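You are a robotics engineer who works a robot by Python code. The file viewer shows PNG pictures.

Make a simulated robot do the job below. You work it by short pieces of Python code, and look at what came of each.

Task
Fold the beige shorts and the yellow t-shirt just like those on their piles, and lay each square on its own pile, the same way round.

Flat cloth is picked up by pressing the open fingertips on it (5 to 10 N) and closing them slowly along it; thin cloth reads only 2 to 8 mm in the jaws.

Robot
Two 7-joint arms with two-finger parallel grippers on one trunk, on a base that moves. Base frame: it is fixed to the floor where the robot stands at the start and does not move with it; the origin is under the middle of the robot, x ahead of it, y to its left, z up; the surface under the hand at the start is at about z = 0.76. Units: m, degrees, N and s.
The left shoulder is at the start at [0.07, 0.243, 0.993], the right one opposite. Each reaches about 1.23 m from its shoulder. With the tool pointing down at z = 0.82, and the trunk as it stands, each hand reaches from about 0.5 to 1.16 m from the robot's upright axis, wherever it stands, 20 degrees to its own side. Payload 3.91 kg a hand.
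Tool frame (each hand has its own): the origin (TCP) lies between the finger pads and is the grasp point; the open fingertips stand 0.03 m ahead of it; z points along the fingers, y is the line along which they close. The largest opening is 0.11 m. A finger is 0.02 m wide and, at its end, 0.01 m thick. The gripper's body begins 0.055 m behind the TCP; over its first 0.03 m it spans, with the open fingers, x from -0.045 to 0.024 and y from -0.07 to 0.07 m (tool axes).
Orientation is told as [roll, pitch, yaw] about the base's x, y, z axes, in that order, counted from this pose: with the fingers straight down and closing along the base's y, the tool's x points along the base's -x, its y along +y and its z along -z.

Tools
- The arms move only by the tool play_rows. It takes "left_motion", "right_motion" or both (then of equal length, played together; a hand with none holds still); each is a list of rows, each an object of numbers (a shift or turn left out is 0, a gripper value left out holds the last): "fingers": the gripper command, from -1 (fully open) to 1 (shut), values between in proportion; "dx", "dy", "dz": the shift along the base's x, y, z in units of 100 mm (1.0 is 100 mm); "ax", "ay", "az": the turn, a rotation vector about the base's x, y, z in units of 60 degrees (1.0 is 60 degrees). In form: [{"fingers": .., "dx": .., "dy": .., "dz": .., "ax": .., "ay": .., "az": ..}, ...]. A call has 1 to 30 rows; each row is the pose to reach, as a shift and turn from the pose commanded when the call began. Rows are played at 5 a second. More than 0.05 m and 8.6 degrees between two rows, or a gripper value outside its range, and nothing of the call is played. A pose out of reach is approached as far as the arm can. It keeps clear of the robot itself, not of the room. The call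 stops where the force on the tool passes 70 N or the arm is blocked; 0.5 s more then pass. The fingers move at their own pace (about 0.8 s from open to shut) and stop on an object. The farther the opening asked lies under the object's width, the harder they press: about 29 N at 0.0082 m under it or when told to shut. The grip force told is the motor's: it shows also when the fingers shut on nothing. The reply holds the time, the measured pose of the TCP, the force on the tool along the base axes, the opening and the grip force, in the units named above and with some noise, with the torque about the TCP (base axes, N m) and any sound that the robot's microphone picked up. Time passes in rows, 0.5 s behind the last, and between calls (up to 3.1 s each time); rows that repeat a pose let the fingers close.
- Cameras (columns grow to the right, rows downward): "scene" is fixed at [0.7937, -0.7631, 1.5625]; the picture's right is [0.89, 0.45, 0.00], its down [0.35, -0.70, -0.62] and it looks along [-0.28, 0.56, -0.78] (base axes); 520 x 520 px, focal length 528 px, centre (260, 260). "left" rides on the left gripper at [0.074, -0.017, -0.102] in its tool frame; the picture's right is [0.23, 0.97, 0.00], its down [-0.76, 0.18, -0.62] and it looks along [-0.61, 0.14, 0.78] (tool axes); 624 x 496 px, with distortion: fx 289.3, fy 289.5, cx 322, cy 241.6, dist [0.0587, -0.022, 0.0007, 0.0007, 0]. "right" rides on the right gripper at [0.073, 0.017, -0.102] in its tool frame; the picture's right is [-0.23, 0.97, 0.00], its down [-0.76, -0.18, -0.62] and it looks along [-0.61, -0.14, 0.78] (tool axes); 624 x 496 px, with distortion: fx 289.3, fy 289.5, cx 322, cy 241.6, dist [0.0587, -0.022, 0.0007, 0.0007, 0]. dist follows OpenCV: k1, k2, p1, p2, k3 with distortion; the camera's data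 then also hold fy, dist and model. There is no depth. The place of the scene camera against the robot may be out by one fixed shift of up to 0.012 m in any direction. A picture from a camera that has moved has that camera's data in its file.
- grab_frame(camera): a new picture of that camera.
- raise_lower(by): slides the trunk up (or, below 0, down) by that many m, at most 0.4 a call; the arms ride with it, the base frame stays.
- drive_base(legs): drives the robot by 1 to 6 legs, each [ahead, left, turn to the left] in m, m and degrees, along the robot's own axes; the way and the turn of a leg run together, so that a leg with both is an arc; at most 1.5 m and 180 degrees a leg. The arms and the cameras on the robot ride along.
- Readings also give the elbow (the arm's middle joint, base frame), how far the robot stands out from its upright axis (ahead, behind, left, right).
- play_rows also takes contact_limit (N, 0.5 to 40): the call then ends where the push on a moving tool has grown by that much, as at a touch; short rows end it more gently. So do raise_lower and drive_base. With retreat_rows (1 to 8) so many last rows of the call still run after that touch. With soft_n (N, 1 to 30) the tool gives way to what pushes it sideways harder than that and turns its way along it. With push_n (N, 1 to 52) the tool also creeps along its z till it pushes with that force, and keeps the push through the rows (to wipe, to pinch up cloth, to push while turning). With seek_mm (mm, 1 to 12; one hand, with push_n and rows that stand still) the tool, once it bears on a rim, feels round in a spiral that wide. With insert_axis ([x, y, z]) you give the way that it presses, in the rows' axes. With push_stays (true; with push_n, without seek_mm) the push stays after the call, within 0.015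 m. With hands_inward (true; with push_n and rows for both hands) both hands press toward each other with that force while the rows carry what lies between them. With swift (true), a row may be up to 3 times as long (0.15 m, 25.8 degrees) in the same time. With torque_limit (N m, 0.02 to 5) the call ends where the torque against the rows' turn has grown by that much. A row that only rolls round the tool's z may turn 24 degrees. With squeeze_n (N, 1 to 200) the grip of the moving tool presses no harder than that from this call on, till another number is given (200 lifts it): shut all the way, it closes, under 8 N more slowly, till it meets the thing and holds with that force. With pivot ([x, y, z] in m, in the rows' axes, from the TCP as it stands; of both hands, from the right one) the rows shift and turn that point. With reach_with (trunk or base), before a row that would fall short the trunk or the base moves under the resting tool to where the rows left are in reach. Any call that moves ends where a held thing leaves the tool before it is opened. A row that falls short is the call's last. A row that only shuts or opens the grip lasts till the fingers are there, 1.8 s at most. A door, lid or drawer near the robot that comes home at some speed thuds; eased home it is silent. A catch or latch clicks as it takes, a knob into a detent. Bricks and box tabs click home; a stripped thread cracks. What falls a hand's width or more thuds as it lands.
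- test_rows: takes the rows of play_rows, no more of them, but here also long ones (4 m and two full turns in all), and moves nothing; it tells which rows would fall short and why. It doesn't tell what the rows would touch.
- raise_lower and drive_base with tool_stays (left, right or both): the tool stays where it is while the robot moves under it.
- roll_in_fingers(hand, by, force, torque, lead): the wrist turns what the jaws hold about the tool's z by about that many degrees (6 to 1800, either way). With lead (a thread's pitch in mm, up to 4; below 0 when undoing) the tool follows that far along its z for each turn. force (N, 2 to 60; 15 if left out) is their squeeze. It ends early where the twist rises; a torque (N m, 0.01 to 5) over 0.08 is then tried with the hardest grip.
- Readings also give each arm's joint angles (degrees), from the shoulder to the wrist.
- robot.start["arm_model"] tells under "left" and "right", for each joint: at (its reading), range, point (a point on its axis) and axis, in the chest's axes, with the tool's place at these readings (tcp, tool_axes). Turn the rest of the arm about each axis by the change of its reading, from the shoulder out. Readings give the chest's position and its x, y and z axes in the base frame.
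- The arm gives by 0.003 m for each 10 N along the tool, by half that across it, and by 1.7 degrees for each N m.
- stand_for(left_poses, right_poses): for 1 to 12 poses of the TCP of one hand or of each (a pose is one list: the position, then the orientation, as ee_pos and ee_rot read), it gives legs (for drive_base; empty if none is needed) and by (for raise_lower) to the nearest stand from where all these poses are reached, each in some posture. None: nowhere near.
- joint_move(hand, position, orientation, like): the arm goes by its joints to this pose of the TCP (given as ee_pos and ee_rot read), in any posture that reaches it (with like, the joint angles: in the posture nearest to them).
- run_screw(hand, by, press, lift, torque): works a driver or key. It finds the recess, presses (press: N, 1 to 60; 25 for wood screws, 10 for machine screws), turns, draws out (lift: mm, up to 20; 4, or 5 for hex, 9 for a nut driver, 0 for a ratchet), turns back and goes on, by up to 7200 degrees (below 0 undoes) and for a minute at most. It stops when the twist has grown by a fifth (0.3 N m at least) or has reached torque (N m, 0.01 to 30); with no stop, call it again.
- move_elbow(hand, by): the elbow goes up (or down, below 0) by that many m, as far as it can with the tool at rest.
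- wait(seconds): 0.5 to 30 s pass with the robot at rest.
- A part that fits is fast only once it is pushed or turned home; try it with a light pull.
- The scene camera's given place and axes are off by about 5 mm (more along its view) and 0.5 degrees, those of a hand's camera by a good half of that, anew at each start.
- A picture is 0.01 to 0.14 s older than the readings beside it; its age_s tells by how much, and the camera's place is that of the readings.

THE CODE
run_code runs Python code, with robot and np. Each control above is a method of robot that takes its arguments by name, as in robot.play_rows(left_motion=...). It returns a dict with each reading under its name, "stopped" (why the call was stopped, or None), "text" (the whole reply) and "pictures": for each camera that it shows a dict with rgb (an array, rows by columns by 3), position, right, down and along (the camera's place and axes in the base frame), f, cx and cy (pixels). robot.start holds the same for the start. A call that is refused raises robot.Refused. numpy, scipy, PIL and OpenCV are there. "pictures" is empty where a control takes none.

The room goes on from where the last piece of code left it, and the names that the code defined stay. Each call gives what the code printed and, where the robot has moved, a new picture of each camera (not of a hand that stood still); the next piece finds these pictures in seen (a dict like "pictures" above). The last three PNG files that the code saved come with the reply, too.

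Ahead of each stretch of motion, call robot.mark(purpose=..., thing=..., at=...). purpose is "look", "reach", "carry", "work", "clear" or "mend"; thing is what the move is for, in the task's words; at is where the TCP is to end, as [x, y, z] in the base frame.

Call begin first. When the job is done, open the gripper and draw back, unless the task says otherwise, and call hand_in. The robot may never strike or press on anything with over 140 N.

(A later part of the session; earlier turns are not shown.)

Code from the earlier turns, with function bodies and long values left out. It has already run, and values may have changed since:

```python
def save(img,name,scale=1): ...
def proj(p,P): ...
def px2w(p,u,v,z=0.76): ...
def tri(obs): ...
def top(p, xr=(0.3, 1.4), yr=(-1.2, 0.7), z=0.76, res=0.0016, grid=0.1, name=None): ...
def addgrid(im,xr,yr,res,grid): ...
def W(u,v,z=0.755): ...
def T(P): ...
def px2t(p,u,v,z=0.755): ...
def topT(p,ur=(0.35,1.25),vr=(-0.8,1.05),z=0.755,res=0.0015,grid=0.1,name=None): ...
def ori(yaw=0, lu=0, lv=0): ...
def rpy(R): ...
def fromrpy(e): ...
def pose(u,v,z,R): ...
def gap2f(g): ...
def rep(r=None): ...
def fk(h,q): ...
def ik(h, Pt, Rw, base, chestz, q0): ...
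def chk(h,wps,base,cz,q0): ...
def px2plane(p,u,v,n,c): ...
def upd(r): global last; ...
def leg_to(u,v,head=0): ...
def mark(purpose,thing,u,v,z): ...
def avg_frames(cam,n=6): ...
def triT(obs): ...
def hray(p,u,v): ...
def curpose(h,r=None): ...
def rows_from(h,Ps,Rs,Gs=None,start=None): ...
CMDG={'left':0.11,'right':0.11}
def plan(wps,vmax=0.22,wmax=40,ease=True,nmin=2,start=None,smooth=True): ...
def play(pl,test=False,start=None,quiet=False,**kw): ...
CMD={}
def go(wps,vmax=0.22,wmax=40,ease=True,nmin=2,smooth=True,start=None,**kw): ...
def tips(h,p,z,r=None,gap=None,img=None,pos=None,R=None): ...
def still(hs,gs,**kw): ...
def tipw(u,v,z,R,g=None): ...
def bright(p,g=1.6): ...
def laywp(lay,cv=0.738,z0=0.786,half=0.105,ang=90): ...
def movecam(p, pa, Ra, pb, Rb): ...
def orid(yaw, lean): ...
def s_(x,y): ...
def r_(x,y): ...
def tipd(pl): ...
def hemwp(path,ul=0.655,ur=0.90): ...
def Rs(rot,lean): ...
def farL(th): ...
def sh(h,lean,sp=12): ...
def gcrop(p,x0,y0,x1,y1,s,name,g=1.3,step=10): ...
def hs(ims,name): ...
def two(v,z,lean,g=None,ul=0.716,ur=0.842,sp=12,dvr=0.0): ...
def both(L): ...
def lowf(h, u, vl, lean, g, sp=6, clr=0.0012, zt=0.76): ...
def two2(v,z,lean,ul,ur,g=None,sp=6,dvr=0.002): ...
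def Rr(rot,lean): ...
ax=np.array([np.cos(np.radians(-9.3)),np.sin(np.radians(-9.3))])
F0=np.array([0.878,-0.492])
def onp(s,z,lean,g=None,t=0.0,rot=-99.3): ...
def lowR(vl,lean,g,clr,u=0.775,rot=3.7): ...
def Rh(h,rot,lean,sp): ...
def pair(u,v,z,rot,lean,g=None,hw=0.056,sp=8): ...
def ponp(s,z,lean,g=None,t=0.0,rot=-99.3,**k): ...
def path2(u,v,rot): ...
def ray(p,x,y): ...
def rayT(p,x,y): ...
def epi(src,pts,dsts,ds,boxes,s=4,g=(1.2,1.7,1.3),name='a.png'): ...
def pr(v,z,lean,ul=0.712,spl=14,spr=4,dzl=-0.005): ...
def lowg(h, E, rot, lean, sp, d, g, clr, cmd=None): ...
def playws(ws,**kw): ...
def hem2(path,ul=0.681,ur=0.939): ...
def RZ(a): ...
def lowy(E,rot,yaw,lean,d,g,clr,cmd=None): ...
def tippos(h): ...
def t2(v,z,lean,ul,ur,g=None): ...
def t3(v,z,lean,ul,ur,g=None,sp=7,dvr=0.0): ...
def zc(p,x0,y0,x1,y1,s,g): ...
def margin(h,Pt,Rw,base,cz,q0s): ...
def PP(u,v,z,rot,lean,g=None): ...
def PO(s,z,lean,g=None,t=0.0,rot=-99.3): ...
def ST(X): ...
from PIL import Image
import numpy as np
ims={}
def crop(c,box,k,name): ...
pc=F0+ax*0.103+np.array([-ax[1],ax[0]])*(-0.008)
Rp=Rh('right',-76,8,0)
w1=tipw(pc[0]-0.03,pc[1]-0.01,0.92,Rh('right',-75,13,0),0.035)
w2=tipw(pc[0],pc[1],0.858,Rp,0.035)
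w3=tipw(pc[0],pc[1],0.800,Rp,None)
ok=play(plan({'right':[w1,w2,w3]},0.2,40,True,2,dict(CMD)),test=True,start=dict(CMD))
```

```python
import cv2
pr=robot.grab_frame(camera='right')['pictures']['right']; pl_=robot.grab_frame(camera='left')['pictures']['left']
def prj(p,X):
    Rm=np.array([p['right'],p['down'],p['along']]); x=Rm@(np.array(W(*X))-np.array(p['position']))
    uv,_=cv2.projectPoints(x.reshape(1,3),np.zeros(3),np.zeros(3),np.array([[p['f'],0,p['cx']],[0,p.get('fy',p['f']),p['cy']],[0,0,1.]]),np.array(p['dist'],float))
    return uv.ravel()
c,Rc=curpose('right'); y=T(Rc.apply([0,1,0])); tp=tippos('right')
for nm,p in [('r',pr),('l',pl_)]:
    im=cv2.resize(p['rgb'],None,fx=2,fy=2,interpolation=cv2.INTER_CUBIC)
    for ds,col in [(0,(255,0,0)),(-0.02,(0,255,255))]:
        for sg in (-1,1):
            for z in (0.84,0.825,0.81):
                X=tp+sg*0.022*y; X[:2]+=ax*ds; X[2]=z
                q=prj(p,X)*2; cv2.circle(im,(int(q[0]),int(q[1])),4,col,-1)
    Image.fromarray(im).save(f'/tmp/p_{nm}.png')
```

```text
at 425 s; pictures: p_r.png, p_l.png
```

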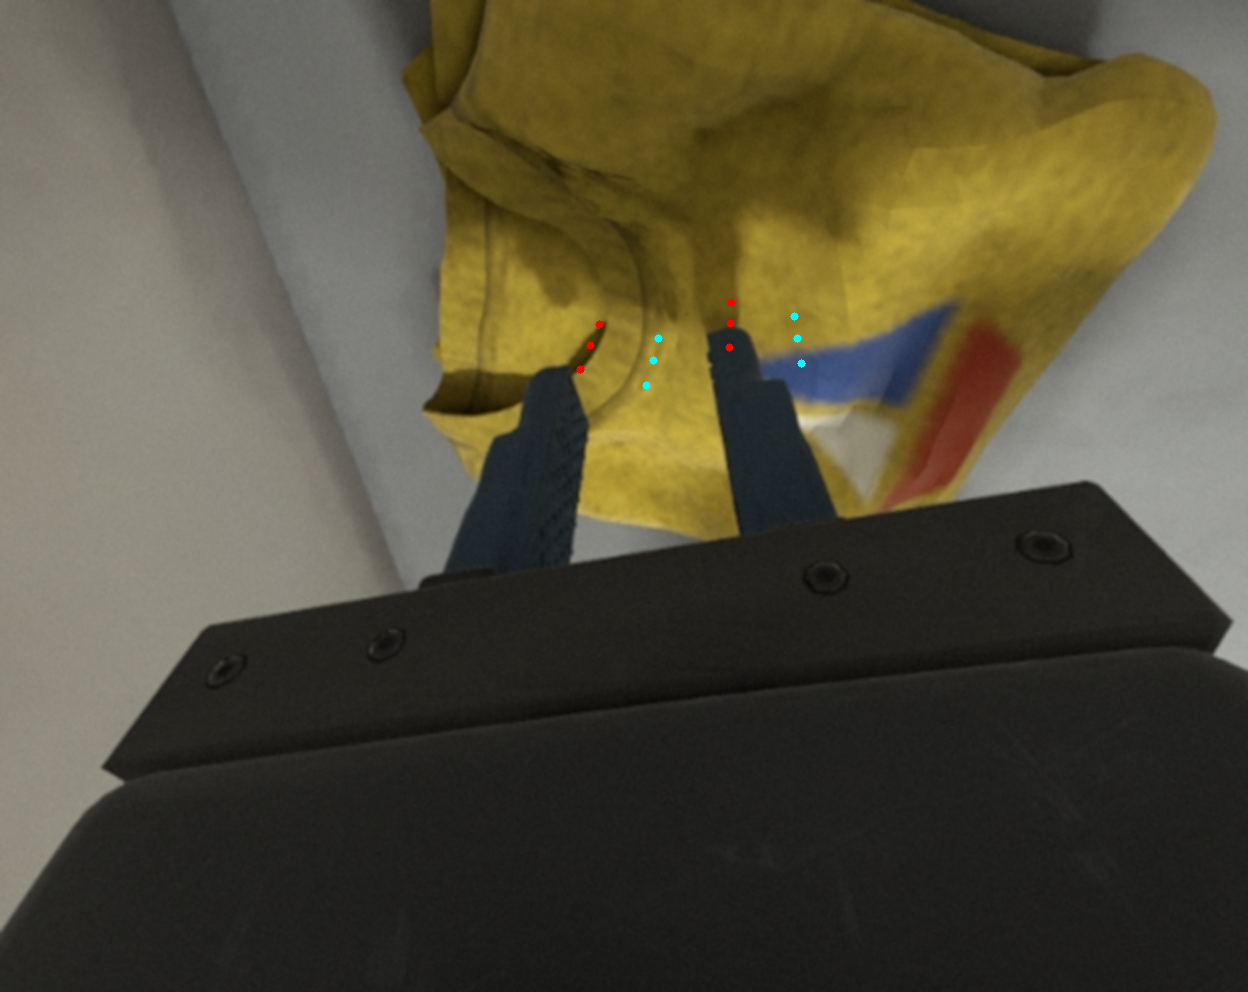

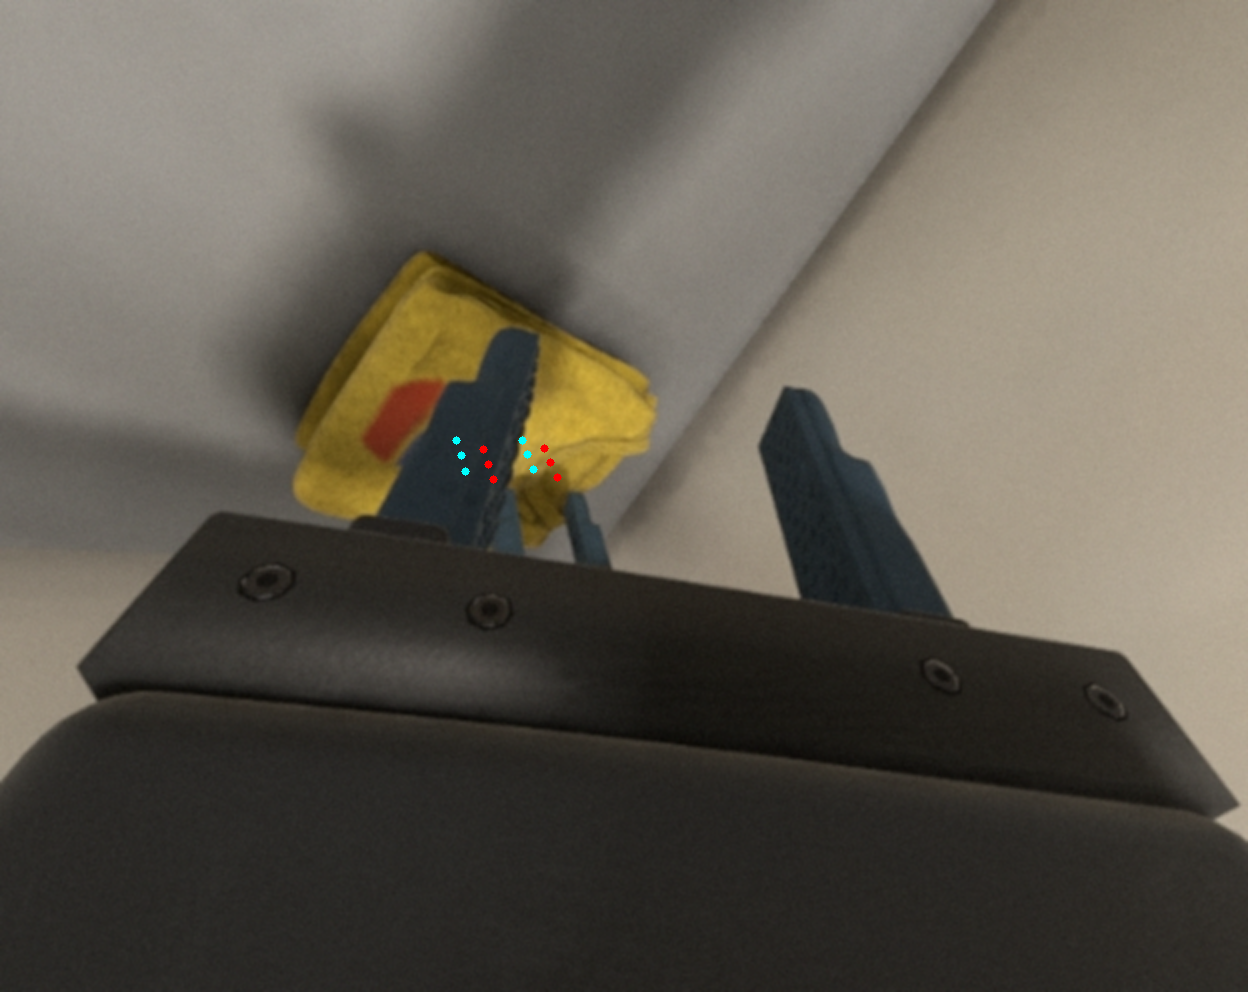

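```python
pr0=pr
pc2=pc-ax*0.019
a1=tipw(pc2[0],pc2[1],0.843,Rp,None); a2=tipw(pc2[0],pc2[1],0.800,Rp,None)
mark('work','yellow t-shirt',*a2[0])
r=go({'right':[a1,a2]},vmax=0.04,wmax=40,start=dict(CMD),contact_limit=4)
print(tippos('right'))
p=robot.grab_frame(camera='left')['pictures']['left']
im=Image.fromarray(p['rgb']).crop((130,110,350,290)); im.resize((1100,900),Image.BICUBIC).save('/tmp/c_l.png')
```

```text
11 rows: every row is in reach
t 428.7 stopped stopped in row 10 (right hand): the force on the tool changed by as much as was asked; the commanded pose now lies on the row's line, as far along as the tool got
left T [ 0.873  -0.352   1.0267] rpyT [ 24.2  -3.7 -71.7] F [-0.7  0.7  0.1] gap 0.0609 grip 0.1 q [97.9, 18.6, -110.0, 85.3, -104.3, 83.0, -145.1] elb [0.84 0.12 1.35]
right T [ 0.9545 -0.5151  0.8424] rpyT [-7.600e+00 -1.000e-01  1.042e+02] F [ 0.  -0.3  3.6] gap 0.0343 grip 0.1 q [79.4, 7.9, -101.5, 36.6, 96.8, -66.2, -112.6] elb [ 0.45 -0.41  1.18]
base T [0.137 0.171] head -36.6 chest z 1.2876 out [1.13, 0.27, 0.47, 0.37]
[ 0.9583 -0.5141  0.8127]
at 429 s; pictures: scene, right, c_l.png
```

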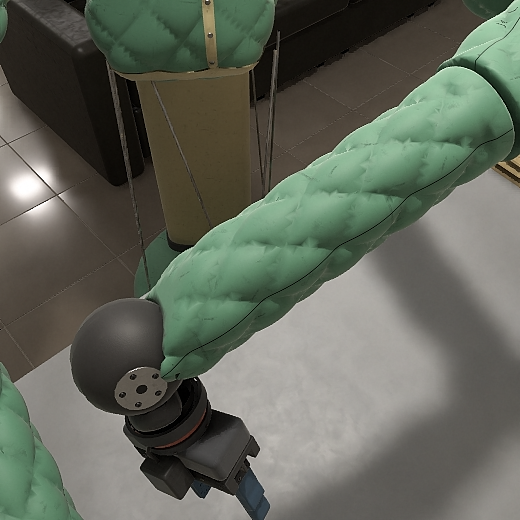

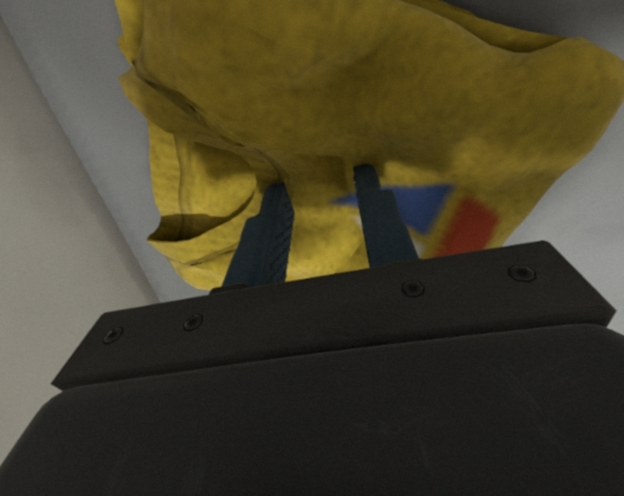

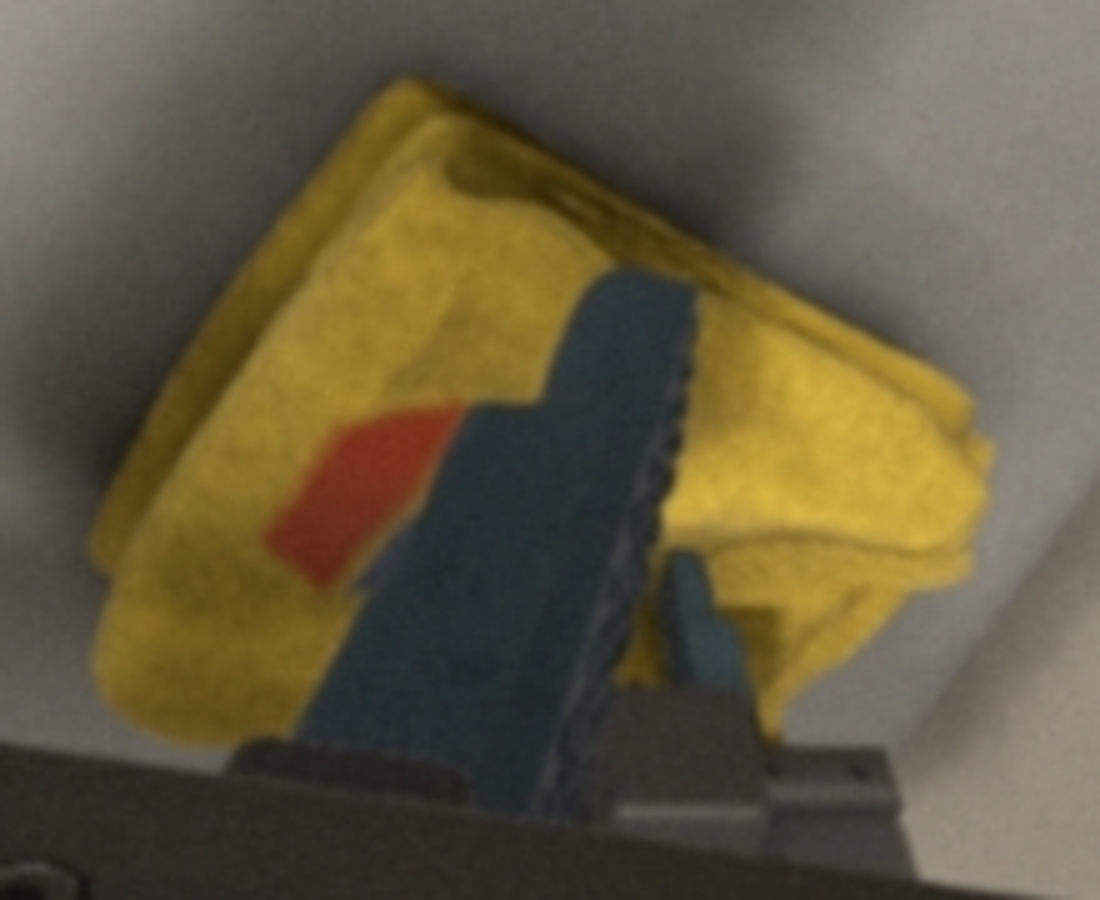

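```python
b1=tipw(pc2[0],pc2[1],0.865,Rp,0.035); b2=tipw(0.90,-0.535,0.955,Rh('right',-73,20,0),0.05); b3=tipw(0.8282,-0.5565,0.9994,Rh('right',-70,34,0),0.06)
mark('clear','yellow t-shirt',*b3[0])
r=go({'right':[b1,b2,b3]},vmax=0.16,wmax=35,start=dict(CMD))
old=dict(ims); P2={}
for c in ['left','right']:
    fr=[]
    for i in range(4):
        p=robot.grab_frame(camera=c)['pictures'][c]; fr.append(p['rgb'].astype(float))
    ims[c]=np.mean(fr,0).astype(np.uint8); P2[c]=p
def pair(c,box,k,name):
    a=[np.array(Image.fromarray(x[c]).crop(box).resize(((box[2]-box[0])*k,(box[3]-box[1])*k),Image.BICUBIC)) for x in (old,ims)]
    Image.fromarray(np.hstack(a)).save(name)
pair('right',(220,0,460,200),3,'/tmp/c_r.png'); pair('left',(130,110,350,290),3,'/tmp/c_l.png')
```

```text
10 rows: every row is in reach
t 431.2 stopped None
left T [ 0.8723 -0.3527  1.0269] rpyT [ 24.2  -3.7 -71.7] F [-0.6  0.3  0.1] gap 0.0609 grip 0.1 q [97.8, 18.6, -110.0, 85.2, -104.3, 82.8, -145.3] elb [0.84 0.12 1.35]
right T [ 0.8117 -0.563   1.0238] rpyT [-3.450e+01  1.000e-01  1.099e+02] F [ 0.4 -0.4  0.7] gap 0.0602 grip 0.1 q [85.1, 40.2, -92.7, 80.4, 98.4, -50.3, -111.0] elb [ 0.2  -0.58  1.25]
base T [0.137 0.171] head -36.6 chest z 1.2875 out [1.02, 0.27, 0.47, 0.65]
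at 431 s; pictures: scene, right, c_r.png, c_l.png
```

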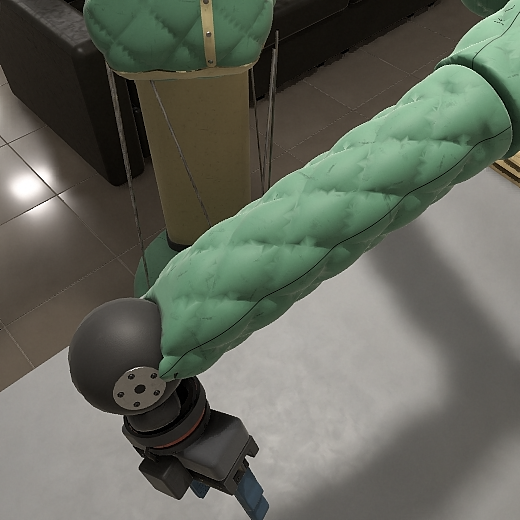

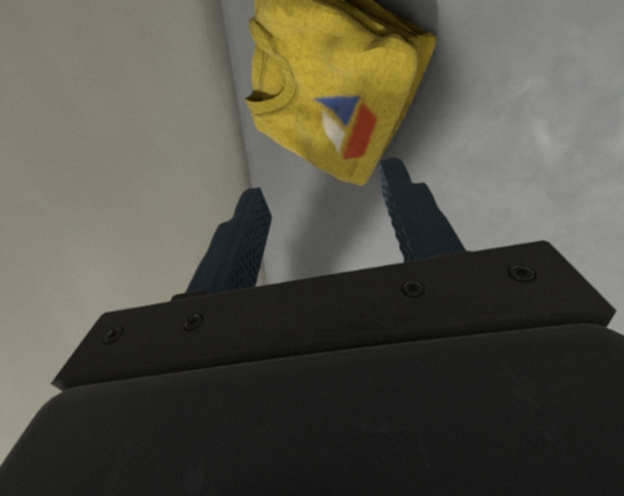

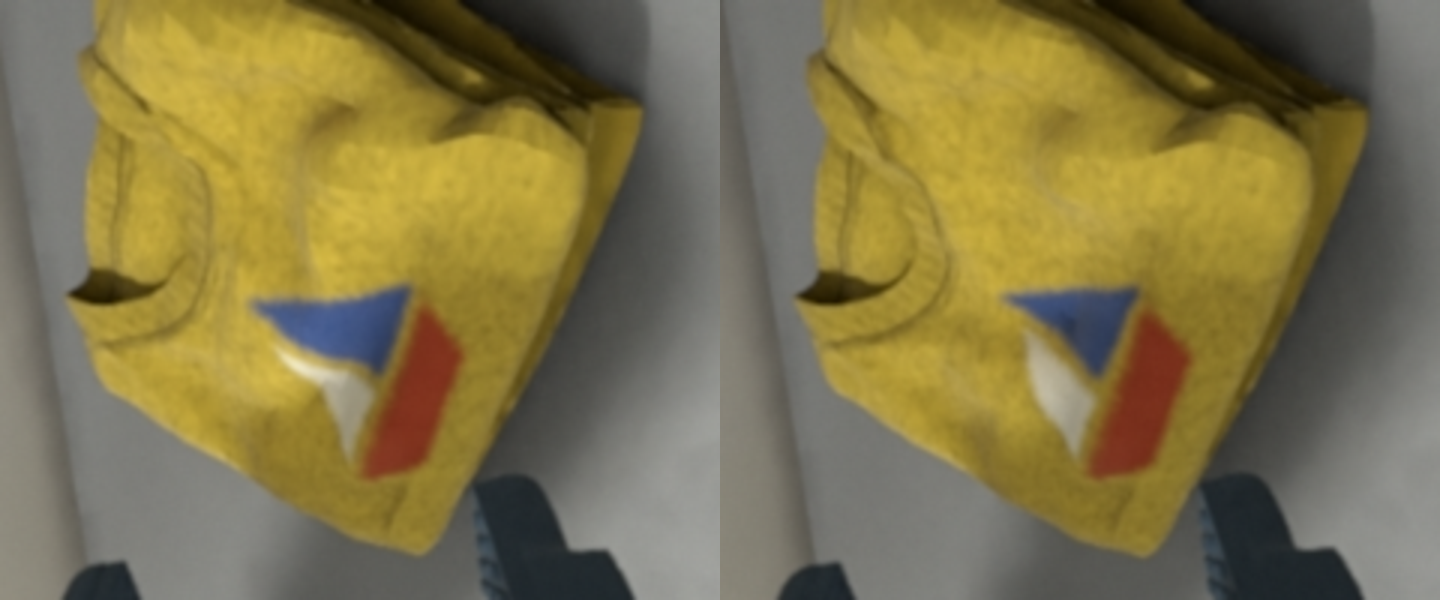

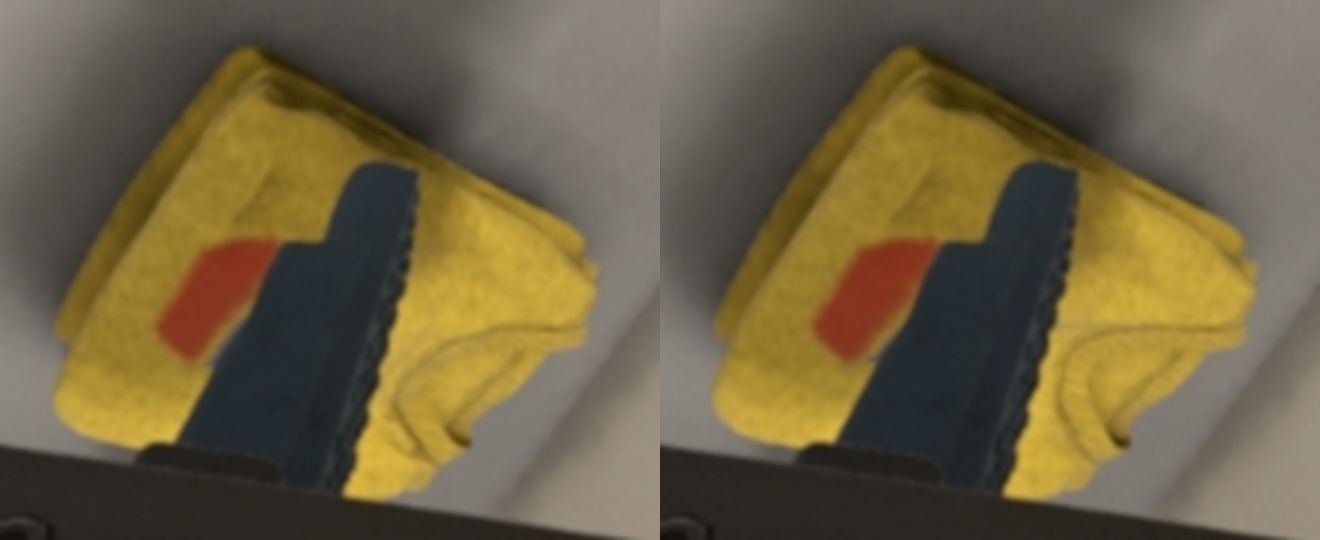

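```python
def prjs(p,Xs):
    Rm=np.array([p['right'],p['down'],p['along']]); Xw=np.array([W(*X) for X in Xs]); x=(Xw-np.array(p['position']))@Rm.T
    uv,_=cv2.projectPoints(x,np.zeros(3),np.zeros(3),np.array([[p['f'],0,p['cx']],[0,p.get('fy',p['f']),p['cy']],[0,0,1.]]),np.array(p['dist'],float))
    return uv.reshape(-1,2)
A={}
for c in ['left','right']:
    A[c]=np.mean([robot.grab_frame(camera=c)['pictures'][c]['rgb'].astype(np.float32) for i in range(12)],0)
ss=np.arange(-0.03,0.22,0.001); tt=np.arange(-0.12,0.12,0.001); S,TT=np.meshgrid(ss,tt)
n=np.array([-ax[1],ax[0]]); UV=F0+S[...,None]*ax+TT[...,None]*n
o=np.array(W(0,0,0)); Mw=np.array([np.array(W(*e))-o for e in np.eye(3)])
def ortho(c,z):
    p=P2[c]; X=np.concatenate([UV,np.full(S.shape+(1,),z)],-1).reshape(-1,3)@Mw+o
    Rm=np.array([p['right'],p['down'],p['along']]); x=(X-np.array(p['position']))@Rm.T
    uv,_=cv2.projectPoints(x,np.zeros(3),np.zeros(3),np.array([[p['f'],0,p['cx']],[0,p.get('fy',p['f']),p['cy']],[0,0,1.]]),np.array(p['dist'],float))
    uv=uv.reshape(S.shape+(2,)).astype(np.float32); return cv2.remap(A[c].astype(np.float32),uv[...,0],uv[...,1],cv2.INTER_CUBIC)
rows=[np.hstack([ortho(c,z)[::-1] for z in (0.80,0.815,0.83,0.845)]) for c in ['left','right']]
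im=np.clip(np.vstack(rows),0,255).astype(np.uint8); im=cv2.resize(im,None,fx=1.8,fy=1.8,interpolation=cv2.INTER_CUBIC); Image.fromarray(im).save('/tmp/sw.png')
```

```text
at 431 s; pictures: sw.png
```

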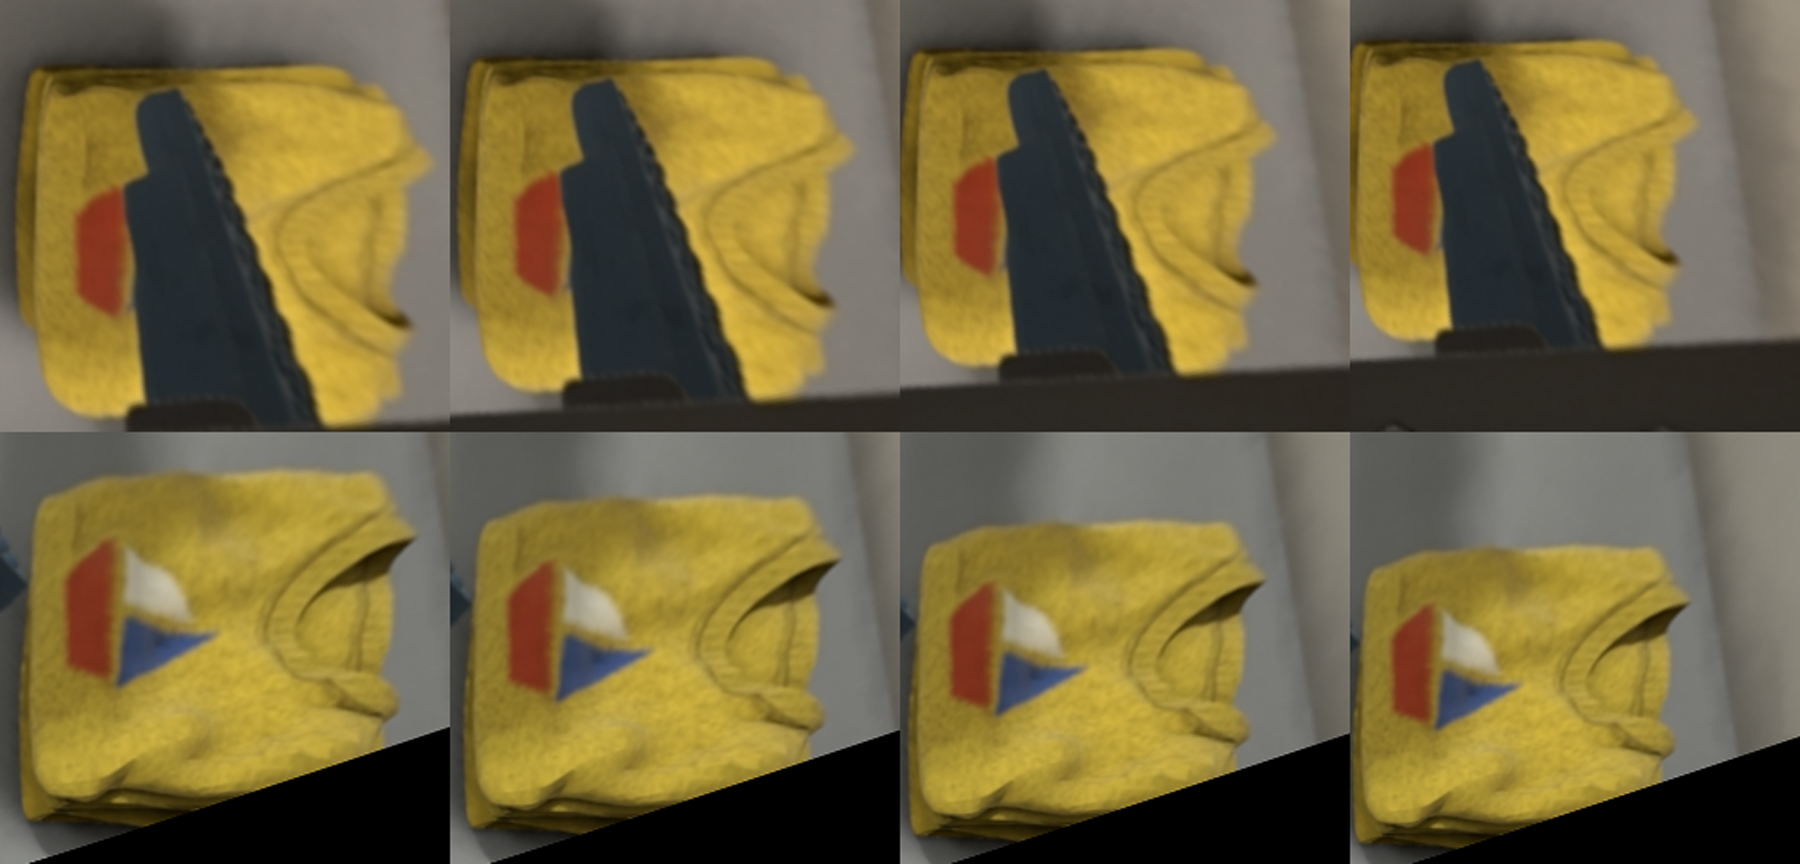

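Request:
hand_in()

```text
Handed in.
```

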